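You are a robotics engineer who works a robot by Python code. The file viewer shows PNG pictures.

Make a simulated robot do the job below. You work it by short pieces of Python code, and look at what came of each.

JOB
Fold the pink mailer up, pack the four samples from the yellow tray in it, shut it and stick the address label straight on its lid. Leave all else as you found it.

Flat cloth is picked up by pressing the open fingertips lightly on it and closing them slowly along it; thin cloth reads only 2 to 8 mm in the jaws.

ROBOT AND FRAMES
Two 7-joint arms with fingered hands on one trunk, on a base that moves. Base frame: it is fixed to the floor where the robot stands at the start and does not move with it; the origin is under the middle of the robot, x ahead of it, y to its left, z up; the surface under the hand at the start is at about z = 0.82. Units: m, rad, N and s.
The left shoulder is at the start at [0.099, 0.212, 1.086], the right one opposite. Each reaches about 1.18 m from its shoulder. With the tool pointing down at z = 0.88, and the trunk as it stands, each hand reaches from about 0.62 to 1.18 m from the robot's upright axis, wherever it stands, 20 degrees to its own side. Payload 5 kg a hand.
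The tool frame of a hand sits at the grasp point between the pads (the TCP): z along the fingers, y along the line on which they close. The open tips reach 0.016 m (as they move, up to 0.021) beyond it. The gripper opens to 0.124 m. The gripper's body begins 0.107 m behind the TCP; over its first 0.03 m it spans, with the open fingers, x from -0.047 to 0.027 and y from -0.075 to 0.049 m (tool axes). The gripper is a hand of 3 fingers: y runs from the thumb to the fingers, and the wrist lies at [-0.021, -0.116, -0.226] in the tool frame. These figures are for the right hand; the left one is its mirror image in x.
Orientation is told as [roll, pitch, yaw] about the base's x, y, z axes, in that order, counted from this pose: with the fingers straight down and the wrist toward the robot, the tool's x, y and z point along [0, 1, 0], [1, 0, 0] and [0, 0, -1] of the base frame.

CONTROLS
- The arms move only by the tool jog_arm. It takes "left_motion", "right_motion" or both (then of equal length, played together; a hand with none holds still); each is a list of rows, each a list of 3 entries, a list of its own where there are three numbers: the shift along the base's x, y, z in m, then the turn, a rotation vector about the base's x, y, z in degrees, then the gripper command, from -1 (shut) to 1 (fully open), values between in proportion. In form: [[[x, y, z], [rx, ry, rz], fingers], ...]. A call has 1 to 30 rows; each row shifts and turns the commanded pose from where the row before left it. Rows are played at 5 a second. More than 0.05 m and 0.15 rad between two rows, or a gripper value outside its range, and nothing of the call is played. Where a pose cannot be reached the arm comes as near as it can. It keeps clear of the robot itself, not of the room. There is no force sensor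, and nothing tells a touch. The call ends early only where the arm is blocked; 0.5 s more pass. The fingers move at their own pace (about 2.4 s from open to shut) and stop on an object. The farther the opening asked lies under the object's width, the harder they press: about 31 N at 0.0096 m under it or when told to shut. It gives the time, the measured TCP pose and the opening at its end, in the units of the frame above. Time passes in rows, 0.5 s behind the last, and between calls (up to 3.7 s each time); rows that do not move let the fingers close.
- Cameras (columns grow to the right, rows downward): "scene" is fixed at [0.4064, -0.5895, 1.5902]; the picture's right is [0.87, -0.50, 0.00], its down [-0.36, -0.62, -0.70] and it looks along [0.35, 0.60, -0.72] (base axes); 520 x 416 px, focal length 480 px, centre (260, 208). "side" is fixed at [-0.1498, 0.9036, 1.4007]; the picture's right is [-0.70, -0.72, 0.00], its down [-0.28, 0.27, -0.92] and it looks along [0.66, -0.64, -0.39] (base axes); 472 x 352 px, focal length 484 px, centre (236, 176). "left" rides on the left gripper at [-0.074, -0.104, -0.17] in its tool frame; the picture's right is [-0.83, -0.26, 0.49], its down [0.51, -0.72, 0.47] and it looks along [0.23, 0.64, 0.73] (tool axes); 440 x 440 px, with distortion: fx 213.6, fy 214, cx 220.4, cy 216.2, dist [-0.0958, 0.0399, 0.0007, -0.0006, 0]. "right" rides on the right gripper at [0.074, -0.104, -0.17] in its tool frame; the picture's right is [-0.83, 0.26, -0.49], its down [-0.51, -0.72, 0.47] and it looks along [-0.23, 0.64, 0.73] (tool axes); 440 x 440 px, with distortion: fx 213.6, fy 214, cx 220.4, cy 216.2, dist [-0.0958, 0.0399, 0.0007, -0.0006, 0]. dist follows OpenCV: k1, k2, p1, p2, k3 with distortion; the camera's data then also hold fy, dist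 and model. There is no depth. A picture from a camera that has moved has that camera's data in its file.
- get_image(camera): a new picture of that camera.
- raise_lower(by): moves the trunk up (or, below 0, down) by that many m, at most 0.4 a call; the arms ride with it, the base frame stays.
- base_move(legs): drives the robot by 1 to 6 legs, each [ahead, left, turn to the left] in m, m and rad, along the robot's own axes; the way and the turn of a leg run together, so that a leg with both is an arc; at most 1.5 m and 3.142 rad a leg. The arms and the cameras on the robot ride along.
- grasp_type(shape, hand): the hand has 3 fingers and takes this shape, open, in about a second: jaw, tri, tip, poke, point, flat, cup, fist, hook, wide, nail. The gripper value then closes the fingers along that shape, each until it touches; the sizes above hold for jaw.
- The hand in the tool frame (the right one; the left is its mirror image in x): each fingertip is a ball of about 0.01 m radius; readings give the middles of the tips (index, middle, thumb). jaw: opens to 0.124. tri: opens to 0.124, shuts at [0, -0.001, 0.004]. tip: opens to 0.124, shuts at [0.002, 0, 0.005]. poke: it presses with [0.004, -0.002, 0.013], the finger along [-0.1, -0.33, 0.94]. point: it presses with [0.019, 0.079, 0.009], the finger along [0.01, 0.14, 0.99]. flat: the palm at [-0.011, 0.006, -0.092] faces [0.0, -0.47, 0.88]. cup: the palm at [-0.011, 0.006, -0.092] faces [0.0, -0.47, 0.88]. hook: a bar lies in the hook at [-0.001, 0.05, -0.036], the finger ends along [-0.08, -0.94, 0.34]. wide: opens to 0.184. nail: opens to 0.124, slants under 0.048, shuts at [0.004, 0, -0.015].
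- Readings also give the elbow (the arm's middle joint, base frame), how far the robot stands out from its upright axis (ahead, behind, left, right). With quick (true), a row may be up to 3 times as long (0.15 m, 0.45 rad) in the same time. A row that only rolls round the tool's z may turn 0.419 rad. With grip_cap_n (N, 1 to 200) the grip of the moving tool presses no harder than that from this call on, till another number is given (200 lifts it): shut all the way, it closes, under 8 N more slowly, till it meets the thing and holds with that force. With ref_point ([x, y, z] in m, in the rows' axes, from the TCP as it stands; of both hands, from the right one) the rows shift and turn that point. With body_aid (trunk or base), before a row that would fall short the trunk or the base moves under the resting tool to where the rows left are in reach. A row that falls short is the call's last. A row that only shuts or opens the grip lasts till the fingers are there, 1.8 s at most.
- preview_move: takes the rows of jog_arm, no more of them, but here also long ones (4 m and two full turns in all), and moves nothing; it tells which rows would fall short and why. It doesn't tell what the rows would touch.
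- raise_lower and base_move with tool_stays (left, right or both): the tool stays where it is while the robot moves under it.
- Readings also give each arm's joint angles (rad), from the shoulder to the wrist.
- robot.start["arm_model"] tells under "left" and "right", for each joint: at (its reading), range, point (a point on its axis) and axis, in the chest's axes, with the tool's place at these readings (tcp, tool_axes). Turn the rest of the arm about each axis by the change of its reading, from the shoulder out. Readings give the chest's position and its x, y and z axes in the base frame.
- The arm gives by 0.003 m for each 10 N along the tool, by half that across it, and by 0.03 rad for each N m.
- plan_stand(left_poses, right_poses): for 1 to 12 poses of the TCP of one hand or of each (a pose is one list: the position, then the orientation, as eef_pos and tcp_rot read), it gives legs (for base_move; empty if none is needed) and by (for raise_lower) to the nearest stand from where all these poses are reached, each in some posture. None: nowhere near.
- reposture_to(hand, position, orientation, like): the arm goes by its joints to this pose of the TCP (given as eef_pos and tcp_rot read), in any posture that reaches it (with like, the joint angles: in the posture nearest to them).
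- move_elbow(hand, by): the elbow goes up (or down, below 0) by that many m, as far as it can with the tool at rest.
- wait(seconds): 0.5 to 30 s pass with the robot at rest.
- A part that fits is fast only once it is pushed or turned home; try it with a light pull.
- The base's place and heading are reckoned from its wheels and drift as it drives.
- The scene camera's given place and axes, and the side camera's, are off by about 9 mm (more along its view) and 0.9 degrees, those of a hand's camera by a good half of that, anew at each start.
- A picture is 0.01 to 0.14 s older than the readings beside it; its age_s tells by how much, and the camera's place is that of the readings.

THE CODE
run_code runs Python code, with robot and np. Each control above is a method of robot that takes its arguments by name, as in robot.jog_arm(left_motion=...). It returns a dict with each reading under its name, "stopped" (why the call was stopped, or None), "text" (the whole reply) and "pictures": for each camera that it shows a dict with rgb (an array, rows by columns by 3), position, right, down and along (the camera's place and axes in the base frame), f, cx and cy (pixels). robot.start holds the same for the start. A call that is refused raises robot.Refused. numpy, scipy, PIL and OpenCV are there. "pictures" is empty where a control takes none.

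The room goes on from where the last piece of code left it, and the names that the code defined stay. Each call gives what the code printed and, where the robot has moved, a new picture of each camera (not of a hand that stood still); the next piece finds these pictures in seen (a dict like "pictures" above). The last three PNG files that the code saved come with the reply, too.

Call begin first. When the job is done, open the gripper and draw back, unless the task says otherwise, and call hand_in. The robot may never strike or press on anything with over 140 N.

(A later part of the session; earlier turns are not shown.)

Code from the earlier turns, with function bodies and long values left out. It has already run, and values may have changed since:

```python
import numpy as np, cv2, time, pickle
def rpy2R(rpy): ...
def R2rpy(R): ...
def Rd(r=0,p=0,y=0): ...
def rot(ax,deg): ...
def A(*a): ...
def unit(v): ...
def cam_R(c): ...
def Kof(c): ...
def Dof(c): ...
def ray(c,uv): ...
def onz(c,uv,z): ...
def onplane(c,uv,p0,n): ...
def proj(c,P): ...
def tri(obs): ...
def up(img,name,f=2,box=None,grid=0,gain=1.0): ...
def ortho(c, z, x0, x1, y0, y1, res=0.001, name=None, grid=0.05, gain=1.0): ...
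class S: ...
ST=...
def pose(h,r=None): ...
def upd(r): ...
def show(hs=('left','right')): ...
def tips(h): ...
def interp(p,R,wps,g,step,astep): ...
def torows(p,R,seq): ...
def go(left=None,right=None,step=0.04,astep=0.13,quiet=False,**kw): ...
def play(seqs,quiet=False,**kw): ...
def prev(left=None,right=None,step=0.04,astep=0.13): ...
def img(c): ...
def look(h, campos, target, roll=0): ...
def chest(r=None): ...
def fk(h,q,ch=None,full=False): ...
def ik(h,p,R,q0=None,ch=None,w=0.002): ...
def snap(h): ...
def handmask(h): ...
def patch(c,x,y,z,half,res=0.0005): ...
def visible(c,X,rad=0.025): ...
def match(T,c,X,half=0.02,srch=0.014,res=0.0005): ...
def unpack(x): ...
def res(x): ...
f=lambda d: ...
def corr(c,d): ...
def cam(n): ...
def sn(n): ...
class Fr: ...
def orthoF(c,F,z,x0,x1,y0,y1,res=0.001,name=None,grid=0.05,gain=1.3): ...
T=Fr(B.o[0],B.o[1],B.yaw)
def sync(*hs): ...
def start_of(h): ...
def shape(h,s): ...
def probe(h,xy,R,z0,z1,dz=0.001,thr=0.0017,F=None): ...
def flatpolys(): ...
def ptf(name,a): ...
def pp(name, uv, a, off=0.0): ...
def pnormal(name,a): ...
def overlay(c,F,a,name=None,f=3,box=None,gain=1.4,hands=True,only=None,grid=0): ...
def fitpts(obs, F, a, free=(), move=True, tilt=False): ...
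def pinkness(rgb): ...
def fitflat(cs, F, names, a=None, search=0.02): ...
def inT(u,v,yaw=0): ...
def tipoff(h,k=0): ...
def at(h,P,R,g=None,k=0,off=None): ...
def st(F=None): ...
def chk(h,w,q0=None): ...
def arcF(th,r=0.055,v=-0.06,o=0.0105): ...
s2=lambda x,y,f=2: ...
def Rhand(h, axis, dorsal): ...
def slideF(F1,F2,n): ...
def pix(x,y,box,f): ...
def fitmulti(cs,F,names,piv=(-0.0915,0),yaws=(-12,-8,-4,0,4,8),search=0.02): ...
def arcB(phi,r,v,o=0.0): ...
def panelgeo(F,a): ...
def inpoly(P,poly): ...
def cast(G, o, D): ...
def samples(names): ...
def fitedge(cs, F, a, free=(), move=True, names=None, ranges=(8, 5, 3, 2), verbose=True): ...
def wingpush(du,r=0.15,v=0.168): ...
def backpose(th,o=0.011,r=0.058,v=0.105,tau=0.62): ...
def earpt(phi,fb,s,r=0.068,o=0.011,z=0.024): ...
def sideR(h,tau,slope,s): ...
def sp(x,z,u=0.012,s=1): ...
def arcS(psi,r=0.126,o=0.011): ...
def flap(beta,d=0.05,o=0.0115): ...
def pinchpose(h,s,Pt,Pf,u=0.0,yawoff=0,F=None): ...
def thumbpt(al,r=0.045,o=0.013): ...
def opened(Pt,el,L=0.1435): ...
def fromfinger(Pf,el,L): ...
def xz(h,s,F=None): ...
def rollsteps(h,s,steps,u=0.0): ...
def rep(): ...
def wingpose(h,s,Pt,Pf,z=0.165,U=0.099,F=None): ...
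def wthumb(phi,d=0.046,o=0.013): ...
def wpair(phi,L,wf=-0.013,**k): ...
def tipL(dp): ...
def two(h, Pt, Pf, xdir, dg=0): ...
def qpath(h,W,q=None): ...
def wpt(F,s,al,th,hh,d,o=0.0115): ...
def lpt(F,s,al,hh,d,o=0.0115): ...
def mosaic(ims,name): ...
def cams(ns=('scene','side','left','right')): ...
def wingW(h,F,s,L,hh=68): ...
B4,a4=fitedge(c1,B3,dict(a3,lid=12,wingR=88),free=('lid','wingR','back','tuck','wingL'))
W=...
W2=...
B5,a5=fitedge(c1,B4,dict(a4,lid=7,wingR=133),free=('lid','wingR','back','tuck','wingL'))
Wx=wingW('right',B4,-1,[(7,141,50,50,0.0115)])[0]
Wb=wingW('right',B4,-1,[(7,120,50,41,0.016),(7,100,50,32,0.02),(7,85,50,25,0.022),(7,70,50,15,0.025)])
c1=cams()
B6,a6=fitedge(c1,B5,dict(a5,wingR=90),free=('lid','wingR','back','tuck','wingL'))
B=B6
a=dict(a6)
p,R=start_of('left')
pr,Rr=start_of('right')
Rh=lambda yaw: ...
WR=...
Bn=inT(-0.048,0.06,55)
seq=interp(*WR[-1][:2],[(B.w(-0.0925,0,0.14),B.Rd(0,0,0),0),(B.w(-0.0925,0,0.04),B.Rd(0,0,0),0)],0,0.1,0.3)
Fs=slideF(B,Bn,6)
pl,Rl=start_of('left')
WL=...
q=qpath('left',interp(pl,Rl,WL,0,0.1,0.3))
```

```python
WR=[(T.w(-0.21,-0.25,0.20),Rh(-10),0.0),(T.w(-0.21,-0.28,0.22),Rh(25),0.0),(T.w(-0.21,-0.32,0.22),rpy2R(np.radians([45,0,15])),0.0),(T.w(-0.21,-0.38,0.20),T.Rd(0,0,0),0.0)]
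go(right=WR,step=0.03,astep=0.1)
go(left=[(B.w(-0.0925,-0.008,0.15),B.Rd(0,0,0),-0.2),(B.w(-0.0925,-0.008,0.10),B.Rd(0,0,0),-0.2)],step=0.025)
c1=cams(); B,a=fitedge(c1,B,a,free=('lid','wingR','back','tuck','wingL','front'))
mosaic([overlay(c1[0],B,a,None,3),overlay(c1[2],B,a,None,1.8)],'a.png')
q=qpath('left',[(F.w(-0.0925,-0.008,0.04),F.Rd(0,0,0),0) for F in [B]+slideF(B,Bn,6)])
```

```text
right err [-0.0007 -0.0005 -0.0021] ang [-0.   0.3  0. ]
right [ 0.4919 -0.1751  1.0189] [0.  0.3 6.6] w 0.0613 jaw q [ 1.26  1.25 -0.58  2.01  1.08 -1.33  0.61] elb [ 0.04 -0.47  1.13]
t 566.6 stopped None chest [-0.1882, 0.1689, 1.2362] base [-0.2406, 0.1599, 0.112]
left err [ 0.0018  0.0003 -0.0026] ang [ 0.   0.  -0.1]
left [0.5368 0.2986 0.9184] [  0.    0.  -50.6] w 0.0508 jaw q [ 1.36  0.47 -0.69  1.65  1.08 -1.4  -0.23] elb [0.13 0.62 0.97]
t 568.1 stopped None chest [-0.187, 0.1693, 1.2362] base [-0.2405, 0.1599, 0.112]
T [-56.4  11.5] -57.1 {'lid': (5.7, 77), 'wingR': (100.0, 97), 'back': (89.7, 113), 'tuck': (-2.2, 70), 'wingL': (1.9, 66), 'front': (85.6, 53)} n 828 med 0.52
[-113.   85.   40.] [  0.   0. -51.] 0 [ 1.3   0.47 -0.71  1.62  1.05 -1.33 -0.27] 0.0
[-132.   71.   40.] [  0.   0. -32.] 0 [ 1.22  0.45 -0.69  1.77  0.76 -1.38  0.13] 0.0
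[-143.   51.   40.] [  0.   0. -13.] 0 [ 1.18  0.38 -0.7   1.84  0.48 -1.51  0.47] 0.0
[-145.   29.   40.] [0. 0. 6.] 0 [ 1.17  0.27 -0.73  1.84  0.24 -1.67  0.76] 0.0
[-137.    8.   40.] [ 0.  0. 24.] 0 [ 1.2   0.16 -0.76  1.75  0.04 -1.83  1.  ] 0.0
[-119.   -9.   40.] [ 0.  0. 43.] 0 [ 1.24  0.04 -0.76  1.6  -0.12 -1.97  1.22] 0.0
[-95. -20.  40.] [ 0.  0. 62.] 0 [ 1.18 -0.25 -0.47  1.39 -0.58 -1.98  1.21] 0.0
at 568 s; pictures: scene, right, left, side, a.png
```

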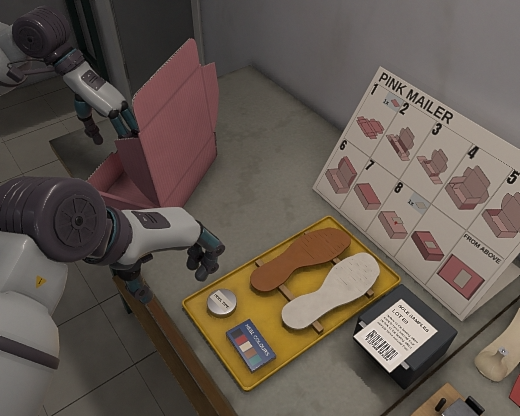

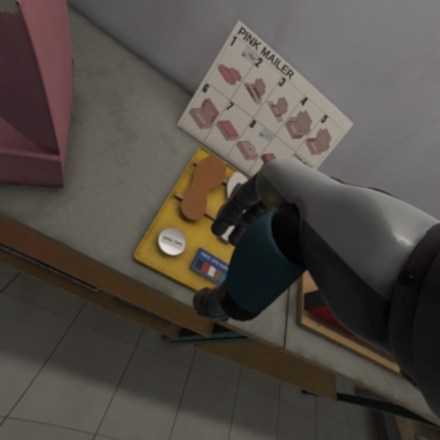

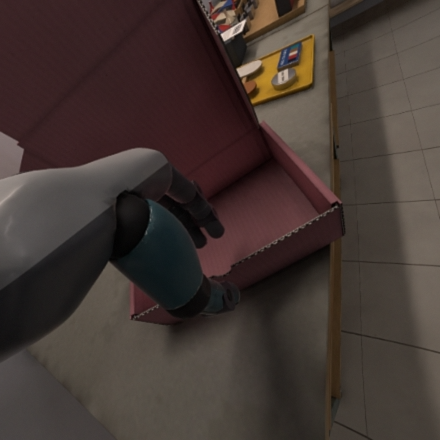

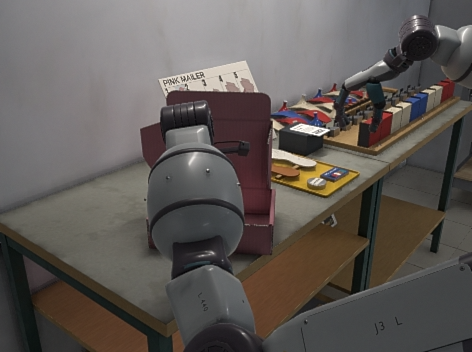

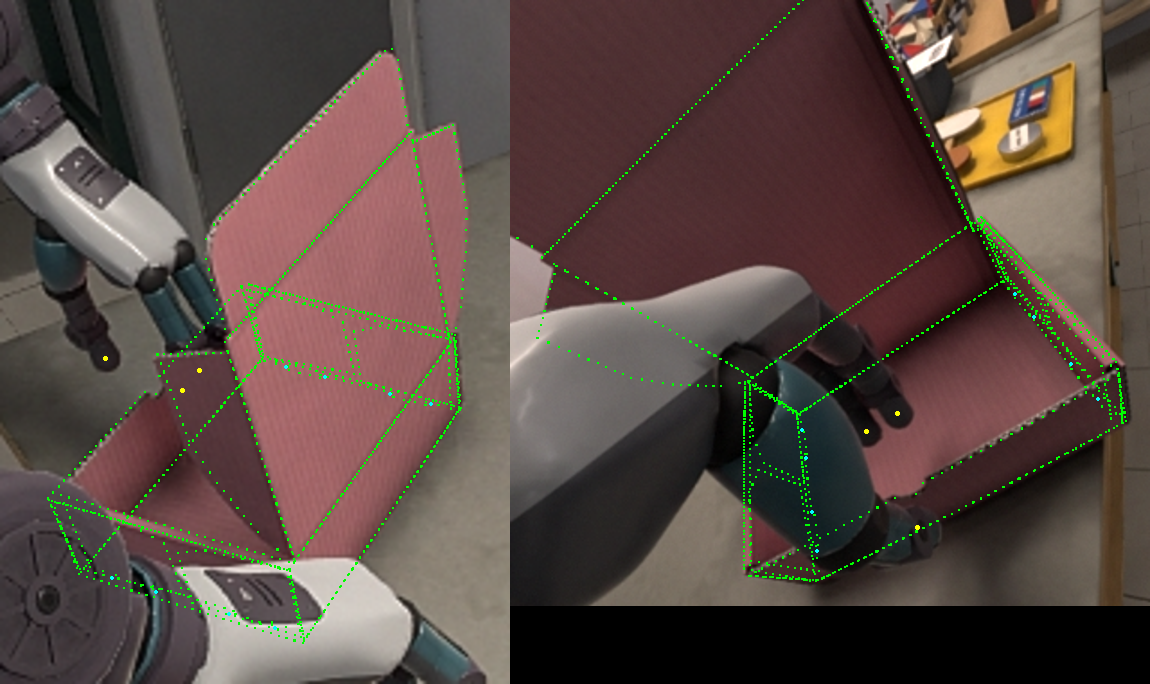

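```python
go(left=[(B.w(-0.093,-0.008,0.041),B.Rd(0,0,0),-0.2)],step=0.02,quiet=True)
go(left=[(None,None,-1)]*2,grip_cap_n=28)
Bn=inT(-0.045,0.07,53)
Fs=slideF(B,Bn,12)
go(left=[(F.w(-0.093,-0.008,0.042),F.Rd(0,0,0),-1) for F in Fs],step=0.02,astep=0.09)
c1=cams(); B,a=fitedge(c1,Bn,a,free=('lid','wingR','back','tuck','wingL','front'),ranges=(14,10,6,3,2))
mosaic([overlay(c1[0],B,a,None,3),overlay(c1[1],B,a,None,3)],'a.png')
```

```text
left err [ 0.001   0.     -0.0019] ang [-0.   0.  -0.1]
left [0.5363 0.2986 0.8601] [ -0.1   0.  -50.6] w 0.0 jaw q [ 1.3   0.47 -0.71  1.62  1.04 -1.33 -0.28] elb [0.12 0.61 0.94]
t 571.6 stopped None chest [-0.187, 0.1692, 1.2362] base [-0.2406, 0.1599, 0.112]
left err [ 0.0012 -0.0004 -0.0024] ang [ 0.1  0.1 -0.3]
left [0.5662 0.2067 0.8606] [ 0.1  0.  59.2] w 0.0 jaw q [ 1.57  0.16 -1.18  1.42  0.4  -2.01  1.83] elb [0.23 0.47 1.02]
t 576.9 stopped None chest [-0.1874, 0.1687, 1.2375] base [-0.2406, 0.1598, 0.112]
T [-38.5  57.5] 47.41 {'lid': (6.6, 116), 'wingR': (99.6, 104), 'back': (88.2, 81), 'tuck': (-2.1, 66), 'wingL': (1.0, 67), 'front': (89.1, 147)} n 1036 med 0.43
at 577 s; pictures: scene, left, side, a.png
```

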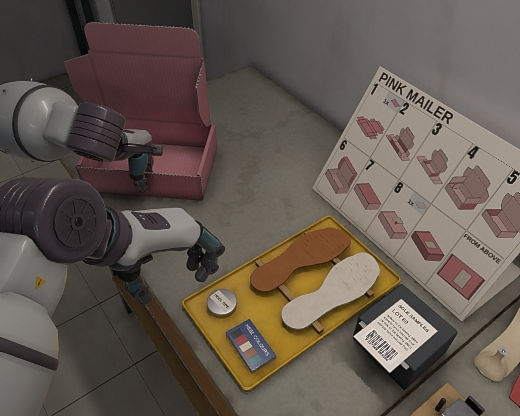

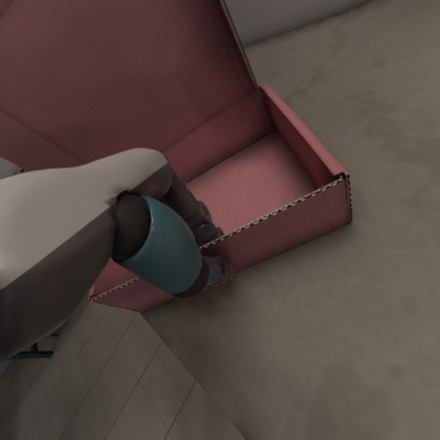

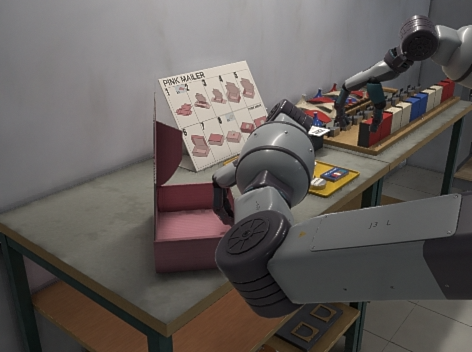

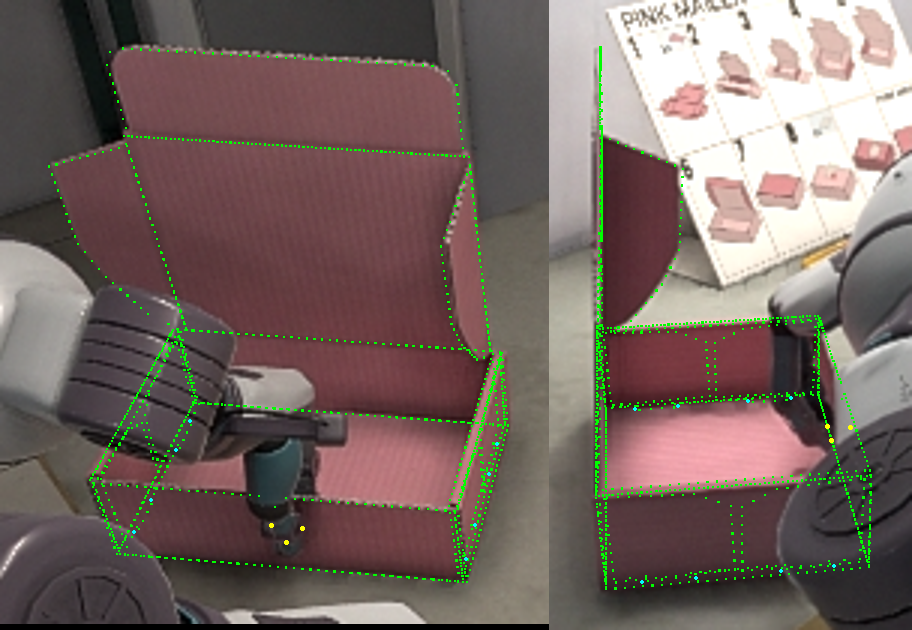

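```python
go(left=[(None,None,-0.2)]*2,grip_cap_n=200,quiet=True)
p,R=start_of('left')
go(left=[(p+A(0,0,0.025),B.Rd(0,-8,0),None),(p+A(0,0,0.07),B.Rd(0,-12,-15),None),(p+T.R@A(-0.06,0.02,0.12),T.Rd(0,-10,10),None)],step=0.02,astep=0.08)
c1=cams(); B,a=fitedge(c1,B,a,free=('lid','wingR','back','tuck','wingL','front'))
src='''
def two_i(h,Pt,Pi,zdir):
    # thumb-tip centre at Pt, index-tip centre at Pi, tool z near zdir
    sx=1 if h=='right' else -1; D=Pi-Pt; L=np.linalg.norm(D); half=np.sqrt(L*L-0.0085**2)/2
    g=float(np.clip((half-0.041)/0.031,-1,1)); dl=A(0.0085*sx,2*half,0.001)
    def fr(d,z):
        d=unit(d); z=unit(z-d*(z@d)); return np.array([d,z,np.cross(d,z)]).T
    R=fr(D,np.array(zdir,float))@fr(dl,A(0,0,1)).T
    return (Pt-R@A(0,-half,0.004),R,g)
def tuckW(h,F,aa,th,d=50,o=0.0115,ot=0.0115,ht=159,v=104,lean=12):
    s=1 if h=='left' else -1; a2=dict(aa,tuck=th)
    Pt=F.w(pp('lid',(165+ht,s*v),a2,off=ot)); Pi=F.w(pp('tuck',(344+d,s*v),a2,off=-o))
    return two_i(h,Pt,Pi,F.R@A(np.sin(np.radians(lean)),-s*np.cos(np.radians(lean)),0))
'''
exec(src); open('lib8.py','a').write(src)
aa=dict(a)
WT=[tuckW('left',B,aa,0,o=0.024,ot=0.024)]+[tuckW('left',B,aa,th) for th in (0,15,30,45,60,75,90,105)]
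pl,Rl=start_of('left')
pre=(WT[0][0]-WT[0][1][:,2]*0.11,WT[0][1],WT[0][2])
print('approach'); q=qpath('left',interp(pl,Rl,[(T.w(-0.28,0.25,0.24),T.Rd(0,-20,0),None),pre],0,0.1,0.3))
print('tuck'); q=qpath('left',WT,q)
for w in WT: print((B.l(w[0]+w[1]@A(0.021,-0.116,-0.226))*1000).round(0),(B.l(w[0]+w[1]@A(-0.074,-0.104,-0.17))*1000).round(0))
BK=a['back']
WWl=wingW('left',B,1,[(5,-5,52,10,0.03),(8,10,52,15,0.028),(10,25,52,20,0.025),(10,45,51,25,0.02),(10,60,50,30,0.018),(8,75,50,30,0.016),(6,90,50,30,0.014),(5,105,50,35,0.012),(5,120,50,40,0.0115),(5,136,50,45,0.0115)])
print('wing'); q=qpath('left',WWl,q)
print('right'); qpath('right',[(B.w(0.005,-0.02,0.14),B.Rd(),0.2),(B.w(0.005,-0.02,0.015),B.Rd(),0.2)])
```

```text
left err [-0.0005  0.0009 -0.0011] ang [ 0.2 -0.1 -0.3]
left [0.5026 0.221  0.9819] [  0.2 -10.1  16.2] w 0.0485 jaw q [ 1.74  0.46 -1.3   1.96  0.51 -1.74  1.43] elb [0.21 0.61 1.1 ]
t 581.9 stopped None chest [-0.188, 0.1701, 1.2364] base [-0.2406, 0.1599, 0.112]
T [-39.6  56.9] 47.61 {'lid': (3.8, 94), 'wingR': (99.1, 128), 'back': (89.8, 61), 'tuck': (1.4, 93), 'wingL': (1.7, 47), 'front': (88.7, 161)} n 981 med 0.48
approach
[-196.   91.  188.] [ -0. -13.  13.] 0 [ 1.73  0.66 -1.26  2.17  0.52 -1.71  1.4 ] 0.0
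[-238.  170.  214.] [ -0. -17.  10.] 0 [ 1.72  0.9  -1.21  2.36  0.55 -1.61  1.35] 0.0
[-280.  250.  240.] [  0. -20.   7.] 0 [ 1.69  1.17 -1.14  2.48  0.61 -1.42  1.27] 0.0036
[-255.  250.  247.] [-11. -30.  10.] 0.04 [ 1.58  1.26 -1.12  2.48  0.37 -1.17  1.45] 0.0022
[-231.  250.  254.] [-23. -39.  16.] 0.04 [ 1.44  1.3  -1.11  2.45  0.05 -0.97  1.71] 0.0
[-206.  251.  261.] [-39. -47.  26.] 0.04 [ 1.3   1.28 -1.06  2.38 -0.34 -0.85  2.05] 0.0
[-181.  251.  268.] [-59. -52.  40.] 0.04 [ 1.17  1.22 -1.    2.27 -0.74 -0.82  2.41] 0.0
[-157.  251.  275.] [-82. -54.  57.] 0.04 [ 1.11  1.11 -0.98  2.14 -1.1  -0.87  2.75] 0.0
tuck
[-65. 191. 266.] [-82. -54.  57.] 0.04 [ 1.24  0.88 -1.02  1.92 -1.08 -0.79  2.68] 0.0
[-65. 191. 267.] [-84. -69.  60.] -0.14 [ 1.26  0.89 -1.07  1.86 -1.37 -0.79  2.72] 0.0
[-69. 187. 268.] [-90. -79.  66.] -0.17 [ 1.29  0.9  -1.11  1.82 -1.55 -0.8   2.74] 0.0
[-74. 182. 267.] [-165.  -88.  140.] -0.22 [ 1.33  0.91 -1.16  1.78 -1.73 -0.82  2.77] 0.0
[-78. 177. 265.] [ 114.  -79. -139.] -0.28 [ 1.37  0.91 -1.21  1.74 -1.91 -0.85  2.8 ] 0.0
[-81. 174. 261.] [ 106.  -69. -132.] -0.35 [ 1.43  0.92 -1.27  1.69 -2.09 -0.88  2.82] 0.0
[-83. 171. 256.] [ 103.  -57. -130.] -0.44 [ 1.49  0.93 -1.34  1.64 -2.26 -0.91  2.85] 0.0
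[-85. 169. 250.] [  99.  -45. -129.] -0.53 [ 1.57  0.94 -1.4   1.59 -2.44 -0.92  2.87] 0.0
[-85. 169. 244.] [  95.  -32. -128.] -0.63 [ 1.67  0.96 -1.48  1.56 -2.63 -0.92  2.88] 0.0
[ -6. 332. 179.] [-65. 260. 240.]
[ 15. 331. 160.] [-56. 257. 203.]
[ 28. 330. 150.] [-50. 256. 180.]
[ 44. 330. 142.] [-38. 256. 157.]
[ 63. 330. 137.] [-21. 257. 137.]
[ 86. 330. 137.] [  2. 259. 120.]
[111. 331. 142.] [ 31. 261. 109.]
[137. 331. 157.] [ 64. 265. 106.]
[160. 331. 183.] [100. 269. 113.]
wing
[-71. 239. 144.] [-90.   0. -23.] -0.32 [ 1.48  0.7  -1.05  0.94 -0.37  1.27  2.97] 0.0001
[-78. 230. 143.] [-90.   0. -15.] -0.15 [ 1.41  0.78 -1.03  1.14 -0.34  1.05  2.97] 0.0
[-84. 220. 140.] [-90.   0.  -9.] -0.02 [ 1.34  0.83 -1.01  1.28 -0.32  0.87  2.96] 0.0
[-87. 209. 137.] [-90.   0.  -2.] 0.03 [ 1.27  0.87 -0.97  1.42 -0.3   0.65  2.94] 0.0
[-86. 200. 136.] [-90.   0.   4.] 0.05 [ 1.22  0.89 -0.94  1.5  -0.29  0.49  2.92] 0.0
[-84. 194. 136.] [-90.   0.  13.] -0.01 [ 1.14  0.9  -0.88  1.61 -0.28  0.29  2.89] 0.0
[-81. 189. 138.] [-90.   0.  21.] -0.1 [ 1.06  0.88 -0.8   1.71 -0.3   0.07  2.86] 0.0
[-75. 182. 138.] [-90.   0.  26.] -0.17 [ 1.02  0.85 -0.77  1.75 -0.32 -0.06  2.85] 0.0
[-68. 176. 139.] [-90.   0.  32.] -0.27 [ 1.    0.81 -0.74  1.78 -0.35 -0.18  2.83] 0.0
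[-60. 172. 139.] [-90.   0.  37.] -0.4 [ 0.98  0.77 -0.72  1.8  -0.38 -0.3   2.82] 0.0
right
[-21.  47. 140.] [ 0.  0. 54.] 0.2 [ 1.62  0.37 -0.91  1.38  1.08 -1.28 -0.07] 0.0
[-21.  47.  15.] [ 0.  0. 54.] 0.2 [ 1.49  0.36 -0.95  1.31  1.03 -1.12 -0.13] 0.0
at 582 s; pictures: scene, left, side
```

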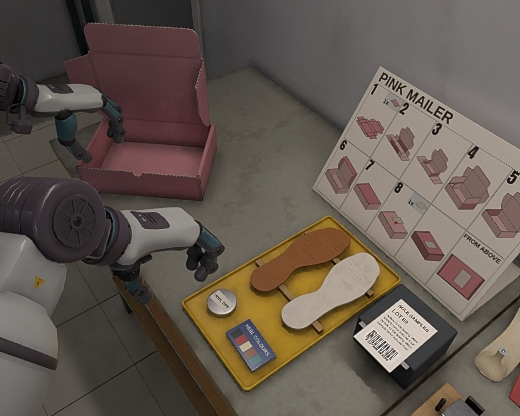

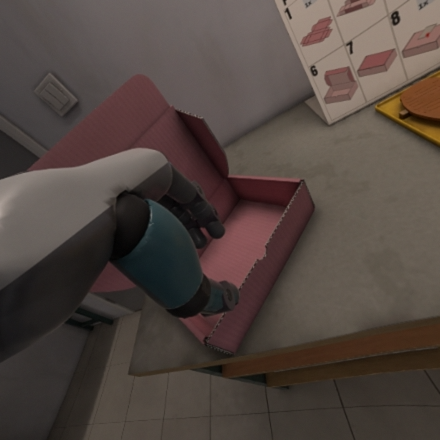

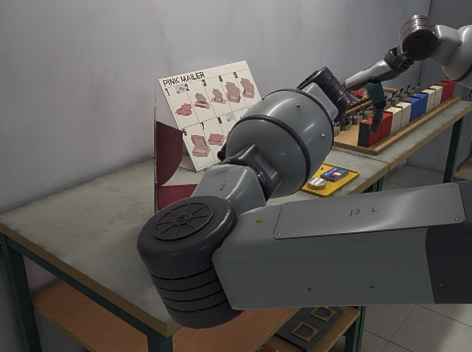

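```python
Lh=lambda yaw:rpy2R(np.radians([-90,0,yaw]))
pre2=(WT[0][0]-WT[0][1][:,2]*0.17,WT[0][1],WT[0][2]); print(T.l(pre2[0]))
WL=[(T.w(-0.24,0.22,0.22),T.Rd(0,0,-10),0.0),(T.w(-0.23,0.34,0.23),rpy2R(np.radians([-45,0,-5])),0.0),(T.w(-0.22,0.35,0.25),Lh(0),0.0),(T.w(-0.20,0.33,0.26),Lh(30),0.0),(T.w(-0.19,0.31,0.27),Lh(55),0.0),pre2,pre]
q=qpath('left',interp(*start_of('left'),WL,0,0.1,0.2))
print('tuck'); q=qpath('left',WT,q)
```

```text
[-0.2069  0.2836  0.2804]
[-183.   81.  181.] [ 0. -7. 10.] 0.0 [ 1.74  0.64 -1.23  2.08  0.65 -1.67  1.3 ] 0.0
[-212.  150.  201.] [ 0. -3.  3.] 0.0 [ 1.74  0.82 -1.16  2.17  0.82 -1.57  1.14] 0.0
[-240.  220.  220.] [ 0.  0. -3.] 0.0 [ 1.73  1.01 -1.09  2.21  1.02 -1.46  0.94] 0.0
[-237.  250.  222.] [-11.   0.  -4.] 0.0 [ 1.66  1.13 -1.02  2.16  1.19 -1.24  0.88] 0.0
[-235.  280.  225.] [-23.   0.  -4.] 0.0 [ 1.58  1.24 -0.97  2.09  1.4  -1.04  0.77] 0.0
[-232.  310.  228.] [-34.   0.  -5.] 0.0 [ 1.5   1.32 -0.93  2.01  1.67 -0.88  0.6 ] 0.0
[-230.  340.  230.] [-45.   0.  -5.] 0.0 [ 1.39  1.36 -0.88  1.91  1.99 -0.8   0.37] 0.0
[-228.  342.  235.] [-56.  -0.  -4.] 0.0 [ 1.29  1.37 -0.83  1.86  2.25 -0.73  0.23] 0.0
[-225.  345.  240.] [-68.  -0.  -3.] 0.0 [ 1.17  1.36 -0.76  1.82  2.51 -0.7   0.09] 0.0
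[-223.  348.  245.] [-79.  -0.  -1.] 0.0 [ 1.04  1.33 -0.67  1.78  2.75 -0.69 -0.04] 0.0
[-220.  350.  250.] [-90.   0.   0.] 0.0 [ 0.82  1.23 -0.44  1.76  2.83 -0.71 -0.03] 0.0
[-213.  343.  253.] [-90.   0.  10.] 0.0 [ 0.67  1.24 -0.32  1.88  2.83 -0.47 -0.04] 0.0
[-207.  337.  257.] [-90.   0.  20.] 0.0 [ 0.57  1.25 -0.24  1.99  2.83 -0.21 -0.04] 0.0
[-200.  330.  260.] [-90.   0.  30.] 0.0 [ 0.53  1.25 -0.23  2.1   2.83  0.06 -0.05] 0.0
[-197.  323.  263.] [-90.   0.  38.] 0.0 [ 0.55  1.24 -0.27  2.18  2.83  0.3  -0.08] 0.0
[-193.  317.  267.] [-90.   0.  47.] 0.0 [ 0.62  1.21 -0.36  2.25  2.83  0.54 -0.12] 0.0
[-190.  310.  270.] [-90.   0.  55.] 0.0 [ 0.69  1.15 -0.43  2.31  2.83  0.78 -0.19] 0.0
[-193.  305.  272.] [-88. -11.  56.] 0.04 [ 0.68  1.13 -0.45  2.3   2.66  0.78 -0.25] 0.0
[-197.  299.  274.] [-87. -21.  57.] 0.04 [ 0.67  1.11 -0.46  2.29  2.5   0.77 -0.31] 0.0
[-200.  294.  276.] [-86. -32.  57.] 0.04 [ 0.66  1.1  -0.47  2.28  2.33  0.75 -0.36] 0.0
[-204.  289.  278.] [-84. -43.  57.] 0.04 [ 0.66  1.1  -0.48  2.26  2.16  0.73 -0.4 ] 0.0
[-207.  284.  280.] [-82. -54.  57.] 0.04 [ 0.66  1.1  -0.5   2.24  2.    0.72 -0.44] 0.0
[-157.  251.  275.] [-82. -54.  57.] 0.04 [ 0.81  0.96 -0.58  2.14  2.04  0.66 -0.54] 0.0
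tuck
[-65. 191. 266.] [-82. -54.  57.] 0.04 [ 1.01  0.74 -0.69  1.92  2.04  0.59 -0.63] 0.0
[-65. 191. 267.] [-84. -69.  60.] -0.14 [ 1.05  0.78 -0.76  1.86  1.68  0.59 -0.47] 0.0
[-69. 187. 268.] [-90. -79.  66.] -0.17 [ 1.09  0.81 -0.82  1.82  1.46  0.63 -0.39] 0.0
[-74. 182. 267.] [-165.  -88.  140.] -0.22 [ 1.15  0.84 -0.9   1.78  1.26  0.68 -0.33] 0.0
[-78. 177. 265.] [ 114.  -79. -139.] -0.28 [ 1.21  0.86 -0.98  1.74  1.08  0.74 -0.27] 0.0
[-81. 174. 261.] [ 106.  -69. -132.] -0.35 [ 1.28  0.88 -1.05  1.69  0.91  0.79 -0.24] 0.0
[-83. 171. 256.] [ 103.  -57. -130.] -0.44 [ 1.35  0.9  -1.13  1.64  0.74  0.84 -0.21] 0.0
[-85. 169. 250.] [  99.  -45. -129.] -0.53 [ 1.44  0.92 -1.21  1.59  0.56  0.87 -0.18] 0.0
[-85. 169. 244.] [  95.  -32. -128.] -0.63 [ 1.54  0.94 -1.29  1.56  0.37  0.89 -0.16] 0.0
at 582 s; pictures: none, as the robot has not moved
```

```python
go(left=[(T.w(-0.24,0.22,0.22),T.Rd(0,0,-10),0.0),(T.w(-0.25,0.34,0.26),rpy2R(np.radians([-45,0,-5])),0.04)],step=0.03,astep=0.1)
qa=np.array(ST.r['left_joint angles']); qb,e=ik('left',pre2[0],pre2[1],[0.75,1.1,-0.55,2.24,2.0,0.72,-0.44]); print(qb,e)
for s in np.linspace(0,1,6):
    P,RR=fk('left',qa+(qb-qa)*s); print((T.l(P)*1000).round(0),(B.l(P)*1000).round(0))
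go(right=[(T.w(-0.2,-0.2,0.2),T.Rd(0,0,20),0.2),(B.w(-0.03,-0.02,0.16),B.Rd(),0.2),(B.w(0.005,-0.02,0.10),B.Rd(),0.2),(B.w(0.005,-0.02,0.03),B.Rd(),0.2)],step=0.03,astep=0.1)
st(B)
```

```text
left err [ 0.0002  0.0009 -0.0007] ang [ 0.4 -0.1 -0.2]
left [0.3709 0.5371 1.0803] [-44.6  -0.1  -5.2] w 0.0632 jaw q [ 1.42  1.41 -0.87  1.96  2.02 -0.82  0.4 ] elb [-0.15  0.86  1.18]
t 585.6 stopped None chest [-0.1877, 0.1699, 1.2364] base [-0.2406, 0.1598, 0.112]
[ 0.6977  1.1269 -0.5482  2.2417  1.9936  0.7465 -0.4131] 1.6376136592361169e-06
[-251.  340.  258.] [ 67. 346. 258.]
[-224.  285.  254.] [ 44. 290. 254.]
[-207.  248.  260.] [ 29. 252. 260.]
[-197.  234.  270.] [ 25. 236. 270.]
[-197.  246.  279.] [ 34. 244. 279.]
[-207.  284.  280.] [ 55. 276. 280.]
right err [-0.001   0.0001 -0.0018] ang [0.  0.1 0.1]
right [0.6301 0.2714 0.8492] [ 0.1  0.1 54.3] w 0.072 jaw q [ 1.5   0.36 -0.94  1.32  1.03 -1.14 -0.13] elb [ 0.26 -0.14  1.  ]
t 590.7 stopped None chest [-0.1881, 0.1702, 1.2362] base [-0.2405, 0.1599, 0.112]
left jaw tips [[81.8, 305.3, 262.1], [96.6, 313.8, 245.6], [44.3, 382.3, 257.2]] dev [ 1.1  0.3 -0.5]
right jaw tips [[50.6, -9.5, 22.7], [51.7, -34.6, 22.8], [-43.5, -19.9, 25.4]] dev [-0.5  0.9 -1.8]
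at 591 s; pictures: scene, right, left, side
```

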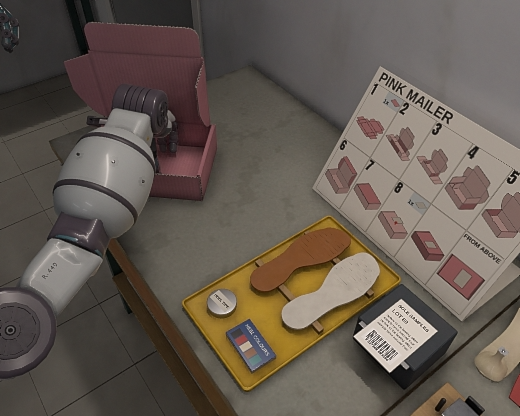

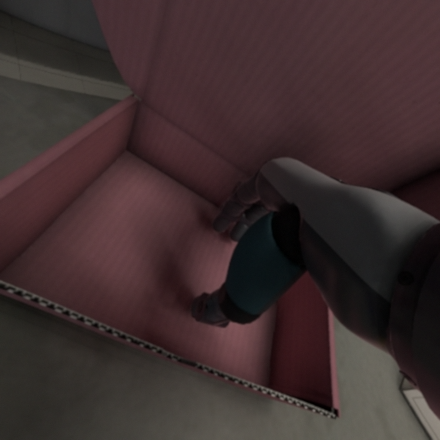

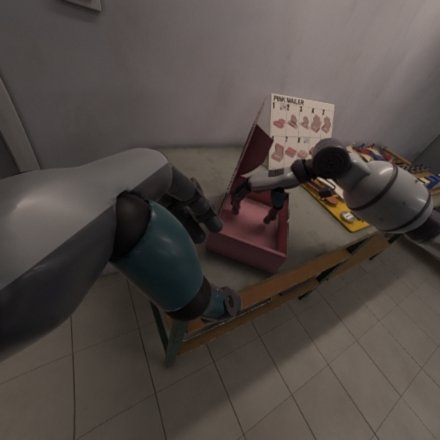

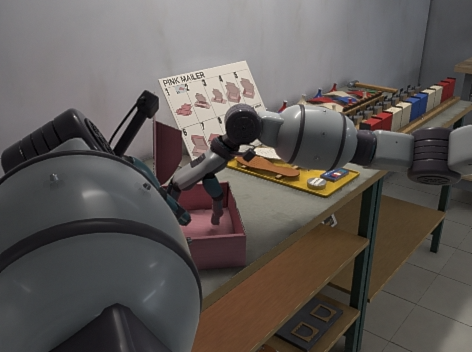

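```python
go(right=[(B.w(0.005,-0.02,0.021),B.Rd(0,-1.5,0),0.2),(B.w(0.005,-0.02,0.0125),B.Rd(0,-1.5,0),0.2)],step=0.004,quiet=True); st(B)
pre3=(WT[0][0]-WT[0][1][:,2]*0.20,WT[0][1],WT[0][2])
qb,e=ik('left',pre3[0],pre3[1],qb); print(qb,e)
r=upd(robot.reposture_to(hand='left',position=list(map(float,pre3[0])),orientation=list(map(float,R2rpy(pre3[1]))),like=list(map(float,qb)))); sync('left'); show()
go(left=[pre],step=0.03)
c1=cams(); B,a=fitedge(c1,B,a,free=('lid','wingR','back','tuck','wingL','front'))
st(B)
mosaic([overlay(c1[0],B,a,None,3),overlay(c1[2],B,a,None,1.8)],'a.png')
```

```text
left jaw tips [[79.6, 305.4, 261.9], [94.4, 313.9, 245.4], [42.1, 382.5, 256.8]] dev [-1.1  0.4 -0.8]
right jaw tips [[51.2, -11.4, 14.1], [52.3, -36.5, 14.3], [-43.0, -21.7, 15.0]] dev [-0.  -1.   6.2]
[ 0.6205  1.2136 -0.5168  2.2839  1.963   0.7974 -0.3398] 4.479363748246904e-06
Traceback (most recent call last):
  File "code110", line 4, in <module>
    r=upd(robot.reposture_to(hand='left',position=list(map(float,pre3[0])),orientation=list(map(float,R2rpy(pre3[1]))),like=list(map(float,qb)))); sync('left'); show()
          ~~~~~~~~~~~~~~~~~~^^^^^^^^^^^^^^^^^^^^^^^^^^^^^^^^^^^^^^^^^^^^^^^^^^^^^^^^^^^^^^^^^^^^^^^^^^^^^^^^^^^^^^^^^^^^^^^^^^^^^^^^^^^^^^^^^^^^
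Refused: it found no way there; nothing moved
at 592 s; pictures: scene, right, side
```

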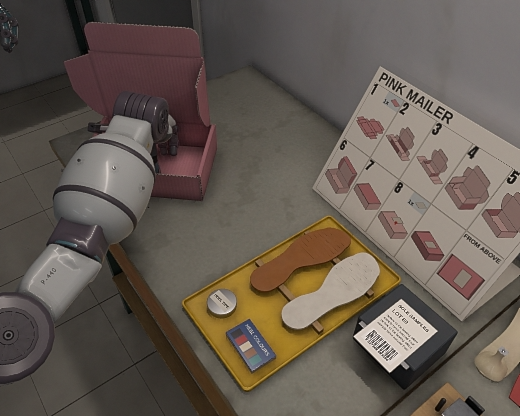

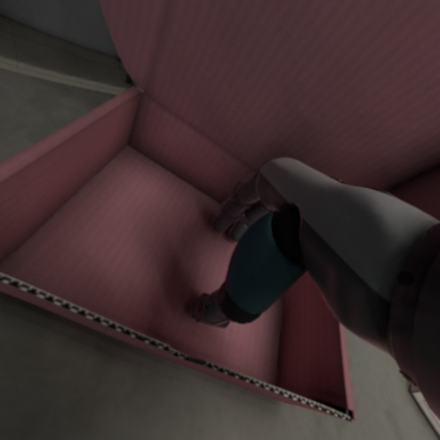

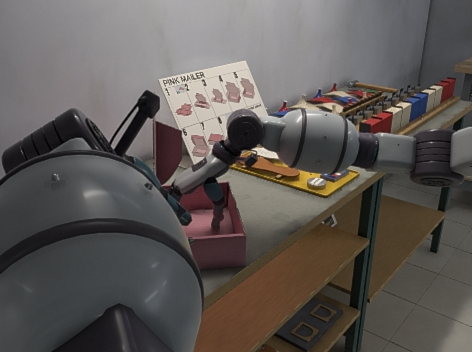

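```python
qa=np.array(ST.r['left_joint angles']); qb=np.array([0.95,1.25,-0.8,2.2,2.0,0.75,-0.4]); qb,e=ik('left',pre3[0],pre3[1],qb); print(qb,e)
path=[fk('left',qa+(qb-qa)*s)+(0.04,) for s in np.linspace(0,1,17)[1:]]
print([(B.l(w[0])*1000).round(0).tolist() for w in path[::3]])
for i in range(0,16,4):
    go(left=path[i:i+4],step=0.03,astep=0.1)
    if ST.bad: break
```

```text
[ 0.8526  1.3058 -0.802   2.284   1.9674  0.9119 -0.2767] 5.248274892561774e-06
[[63.0, 331.0, 255.0], [51.0, 291.0, 251.0], [42.0, 267.0, 256.0], [39.0, 260.0, 266.0], [42.0, 273.0, 276.0], [50.0, 306.0, 283.0]]
left err [ 0.0005  0.001  -0.0007] ang [ 0.  -0.1 -0.1]
left [0.4065 0.4913 1.0717] [-48.2 -19.1  -1.9] w 0.0632 jaw q [ 1.28  1.39 -0.86  2.04  2.02 -0.38  0.21] elb [-0.15  0.86  1.16]
t 594.0 stopped None chest [-0.1887, 0.17, 1.2366] base [-0.2406, 0.1598, 0.112]
left err [-0.0001  0.001  -0.0015] ang [ 0.6 -0.3 -0.1]
left [0.4226 0.4661 1.0788] [-53.5 -36.4   7.7] w 0.0632 jaw q [ 1.09  1.35 -0.79  2.12  1.98  0.03  0.05] elb [-0.15  0.85  1.13]
t 595.3 stopped None chest [-0.1887, 0.17, 1.2366] base [-0.2406, 0.1598, 0.112]
left err [ 0.0001 -0.0005 -0.0011] ang [ 0.4 -0.1 -0. ]
left [0.4192 0.4671 1.0931] [-65.2 -48.9  27.6] w 0.0632 jaw q [ 0.94  1.32 -0.76  2.2   1.98  0.46 -0.13] elb [-0.16  0.85  1.11]
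t 596.4 stopped None chest [-0.1889, 0.1688, 1.2344] base [-0.2406, 0.1599, 0.112]
left err [-0.0019  0.0001 -0.002 ] ang [0.3 0.3 0.2]
left [0.3913 0.4986 1.1018] [-81.3 -53.7  56.6] w 0.0632 jaw q [ 0.82  1.3  -0.76  2.29  1.97  0.9  -0.29] elb [-0.17  0.84  1.09]
t 597.7 stopped None chest [-0.1888, 0.1687, 1.2344] base [-0.2406, 0.1599, 0.112]
at 598 s; pictures: scene, left, side
```

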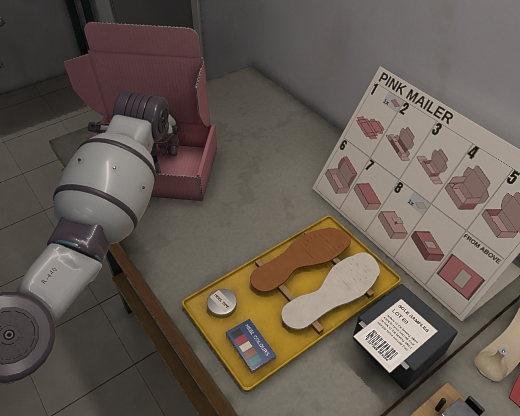

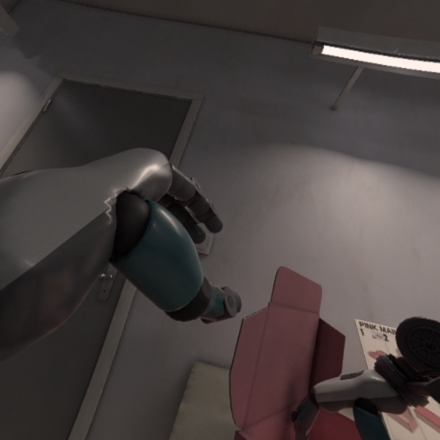

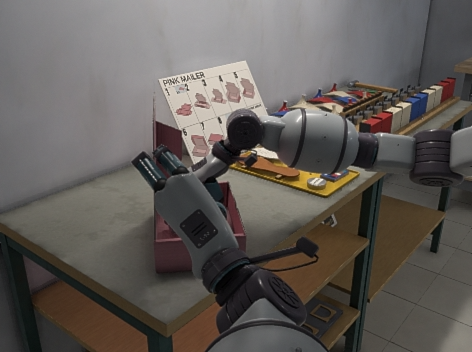

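```python
c1=cams(); B,a=fitedge(c1,B,a,free=('lid','wingR','back','tuck','wingL','front'))
aa=dict(a)
WT=[tuckW('left',B,aa,0,o=0.024,ot=0.024)]+[tuckW('left',B,aa,th) for th in (0,15,30,45,60,75,90,105)]
w=WT[0]
go(left=[(w[0]+B.R@A(0,0.09,0),w[1],w[2]),w],step=0.02)
st(B)
c1=cams(); B1,a1=fitedge(c1,B,a,free=('lid','wingR','back','tuck','wingL','front'))
mosaic([overlay(c1[0],B1,a1,None,3),overlay(c1[1],B1,a1,None,3),overlay(c1[2],B1,a1,None,1.5)],'a.png')
```

```text
T [-38.6  57.3] 47.44 {'lid': (7.1, 81), 'wingR': (97.5, 101), 'back': (87.5, 46), 'tuck': (-2.6, 93), 'wingL': (0.4, 72), 'front': (91.1, 103)} n 767 med 0.45
left err [ 0.0002 -0.0001 -0.002 ] ang [ 0.6 -0.   0.1]
left [0.5729 0.4096 1.0852] [-81.5 -55.1  56.6] w 0.0632 jaw q [ 1.11  0.82 -0.84  1.91  2.01  0.68 -0.53] elb [-0.01  0.73  0.96]
t 600.4 stopped None chest [-0.189, 0.1689, 1.2348] base [-0.2406, 0.1599, 0.112]
left jaw tips [[99.8, 103.7, 303.4], [119.0, 108.4, 290.1], [57.6, 104.6, 228.6]] dev [ 0.  -0.3 -2. ]
right jaw tips [[50.2, -10.7, 13.9], [51.4, -35.8, 14.0], [-43.7, -20.8, 14.2]] dev [-0.1 -1.2  6.2]
T [-39.2  57.7] 47.33 {'lid': (6.9, 61), 'wingR': (96.5, 107), 'back': (87.2, 39), 'tuck': (-0.6, 74), 'wingL': (2.9, 49), 'front': (91.3, 89)} n 670 med 0.48
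at 600 s; pictures: scene, left, side, a.png
```

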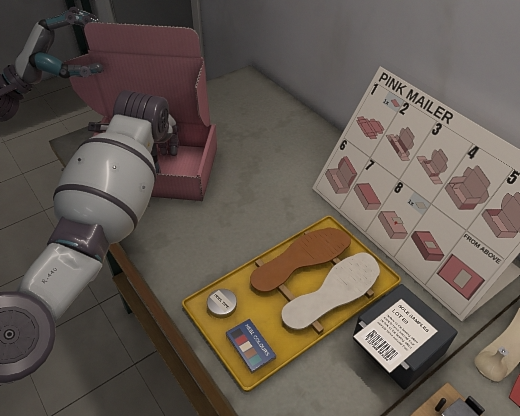

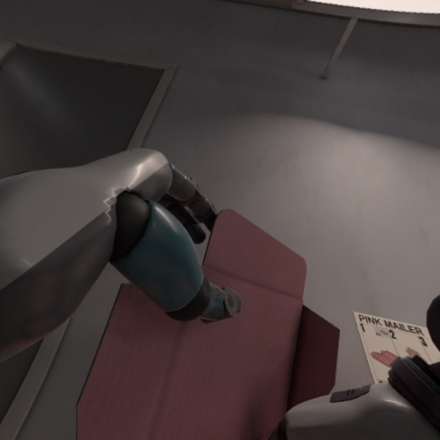

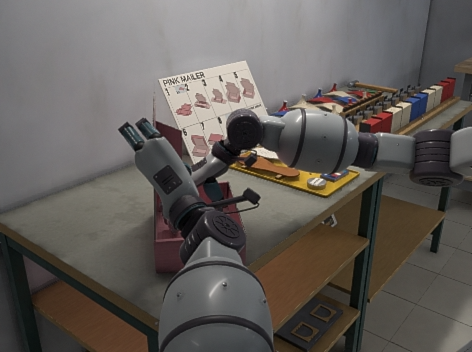

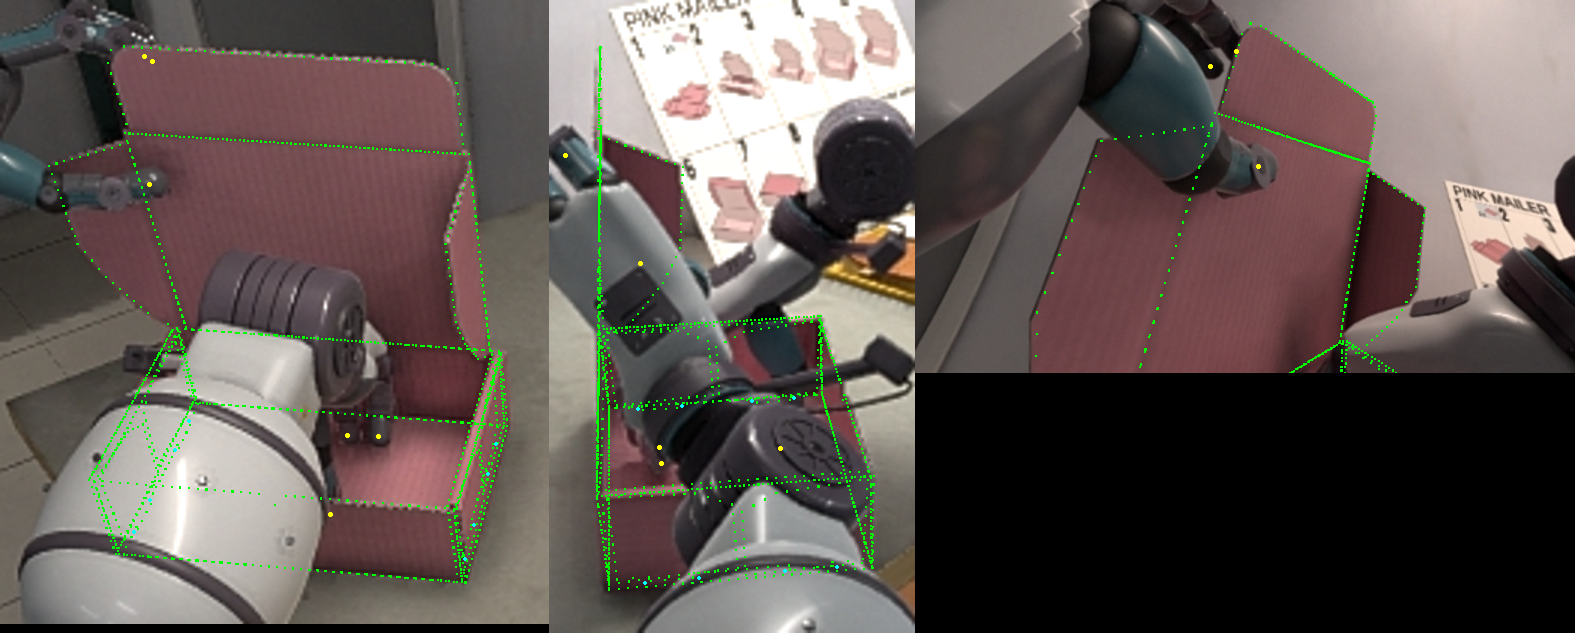

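```python
seq=[WT[1],WT[1]]+[tuckW('left',B,aa,th) for th in np.arange(6,61,6)]
go(left=seq+[seq[-1]],step=0.008,astep=0.07)
st(B)
c1=cams(); B1,a1=fitedge(c1,B,dict(a,tuck=55),free=('lid','wingR','back','tuck','wingL'))
mosaic([overlay(c1[0],B1,a1,None,3),overlay(c1[1],B1,a1,None,3),overlay(c1[2],B1,a1,None,1.5)],'a.png')
```

```text
left err [-0.0008 -0.0013  0.0014] ang [-0.6  0.4  0.3]
left [0.5582 0.3896 1.0823] [ 106.3  -68.3 -132.2] w 0.0386 jaw q [ 1.31  0.89 -1.1   1.68  0.94  0.81 -0.25] elb [0.02 0.76 1.02]
t 606.0 stopped None chest [-0.1895, 0.1676, 1.2377] base [-0.2406, 0.1599, 0.112]
left jaw tips [[39.1, 103.6, 286.8], [60.0, 107.7, 295.1], [66.0, 103.0, 232.8]] dev [-1.5 -0.1  1.4]
right jaw tips [[49.9, -10.5, 14.1], [51.2, -35.6, 14.3], [-43.9, -20.6, 14.2]] dev [-0.4 -1.   6.3]
T [-39.3  57.4] 47.09 {'lid': (9.3, 142), 'wingR': (97.4, 96), 'back': (86.0, 28), 'tuck': (55.7, 154), 'wingL': (1.5, 31)} n 849 med 0.46
at 606 s; pictures: scene, left, side, a.png
```

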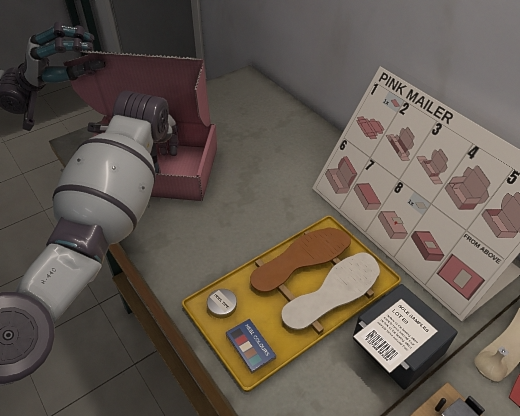

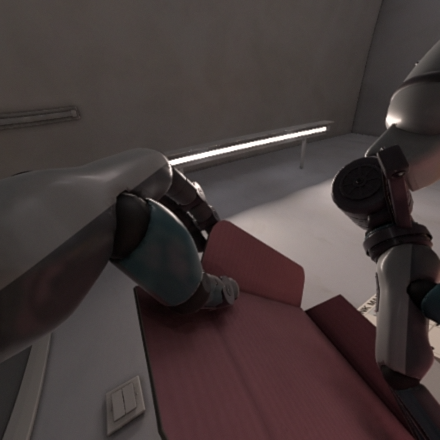

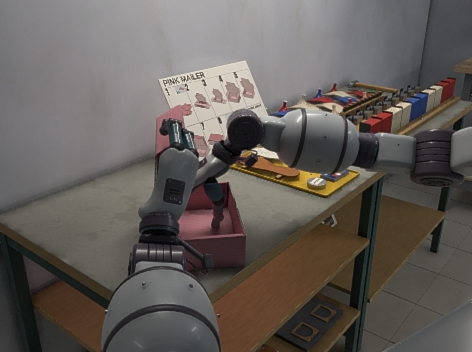

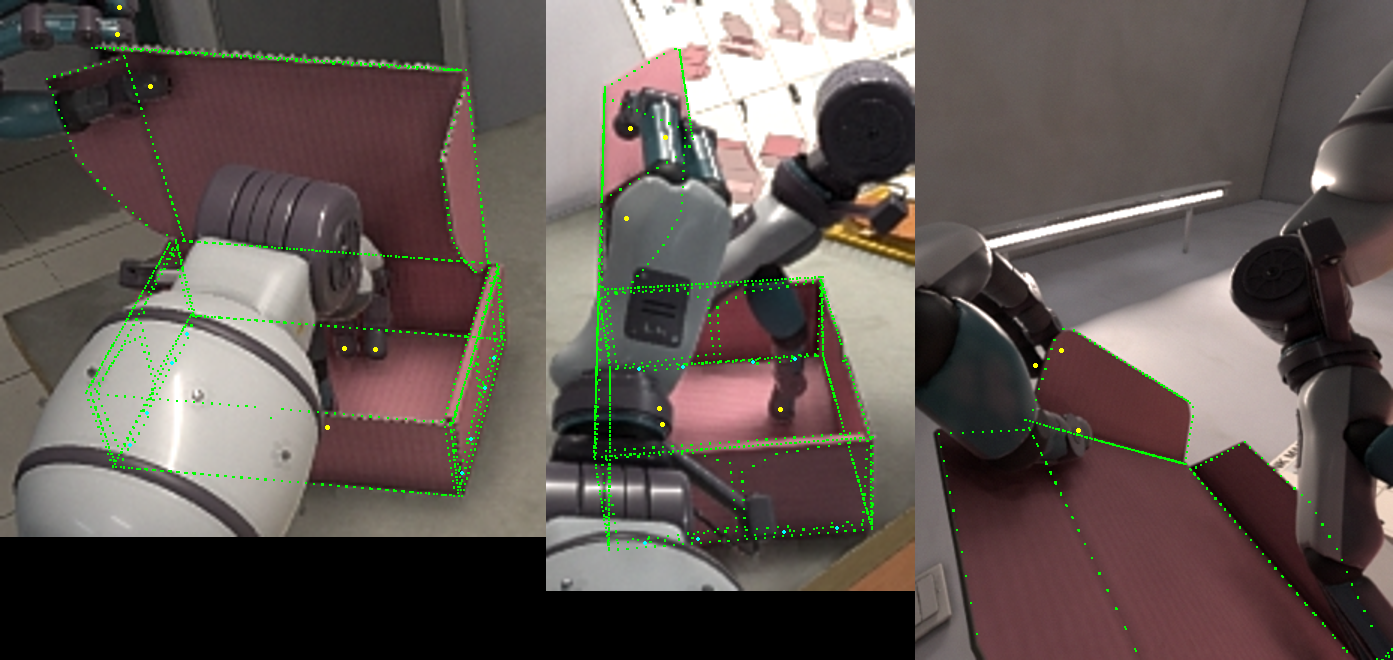

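```python
src='''
def tuckW2(h,F,aa,th,dv,d=50,o=0.0115,ot=0.0115,ht=159,v=104,lean=12):
    s=1 if h=='left' else -1; a2=dict(aa,tuck=th)
    Pt=F.w(pp('lid',(165+ht,s*v),a2,off=ot)); Pi=F.w(pp('tuck',(344+d,s*(v-dv)),a2,off=-o))
    return two_i(h,Pt,Pi,F.R@A(np.sin(np.radians(lean)),-s*np.cos(np.radians(lean)),0))
'''
exec(src); open('lib8.py','a').write(src)
ths=np.arange(65,106,5)
seq=[tuckW2('left',B,aa,th,np.interp(th,[60,90,105],[0,20,26]),lean=np.interp(th,[60,90,105],[12,28,33]),v=np.interp(th,[60,90],[104,107])) for th in ths]
qpath('left',seq[::2])
for w in seq[::2]: print('thumb base',(B.l(w[0]+w[1]@A(0,-0.052,-0.07))*1000).round(0),'cam',(B.l(w[0]+w[1]@A(-0.074,-0.104,-0.17))*1000).round(0))
go(left=seq+[seq[-1]]*2,step=0.008,astep=0.06)
st(B)
c1=cams(); B1,a1=fitedge(c1,B,dict(a,tuck=100),free=('lid','wingR','back','tuck','wingL'))
mosaic([overlay(c1[0],B1,a1,None,3),overlay(c1[1],B1,a1,None,3),overlay(c1[2],B1,a1,None,1.5)],'a.png')
```

```text
[-80. 172. 258.] [ 101.  -64. -125.] -0.38 [ 1.31  0.9  -1.1   1.7   0.92  0.76 -0.33] 0.0
[-80. 169. 255.] [  96.  -55. -114.] -0.42 [ 1.28  0.92 -1.06  1.76  0.93  0.64 -0.52] 0.0
[-80. 165. 252.] [  93.  -46. -105.] -0.46 [ 1.24  0.92 -0.99  1.82  0.95  0.48 -0.73] 0.0
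[-79. 162. 248.] [ 91. -36. -99.] -0.49 [ 1.19  0.91 -0.91  1.87  0.95  0.32 -0.91] 0.0
[-78. 160. 244.] [ 91. -27. -95.] -0.51 [ 1.13  0.88 -0.79  1.91  0.91  0.13 -1.05] 0.0
thumb base [ 66. 177. 206.] cam [  4. 259. 119.]
thumb base [ 62. 179. 208.] cam [  4. 261. 118.]
thumb base [ 58. 181. 212.] cam [  5. 264. 120.]
thumb base [ 55. 182. 216.] cam [  8. 268. 123.]
thumb base [ 53. 183. 220.] cam [ 12. 274. 129.]
left err [-0.0022  0.0009  0.0007] ang [ 0.1 -0.2  0.1]
left [0.5597 0.3782 1.0654] [ 90.8 -26.5 -94.9] w 0.0296 jaw q [ 1.14  0.89 -0.82  1.92  1.03  0.14 -1.17] elb [-0.02  0.76  0.99]
t 610.6 stopped None chest [-0.1895, 0.1683, 1.2376] base [-0.2406, 0.1599, 0.112]
left jaw tips [[29.0, 83.6, 248.3], [37.3, 88.8, 269.1], [69.8, 110.5, 232.9]] dev [-0.6  2.3  0.7]
right jaw tips [[50.4, -10.3, 14.3], [51.6, -35.4, 14.5], [-43.4, -20.4, 14.4]] dev [ 0.1 -0.8  6.5]
T [-38.9  58.5] 47.02 {'lid': (7.4, 106), 'wingR': (96.3, 91), 'back': (86.9, 35), 'tuck': (99.0, 124), 'wingL': (3.3, 63)} n 859 med 0.47
at 611 s; pictures: scene, left, side, a.png
```

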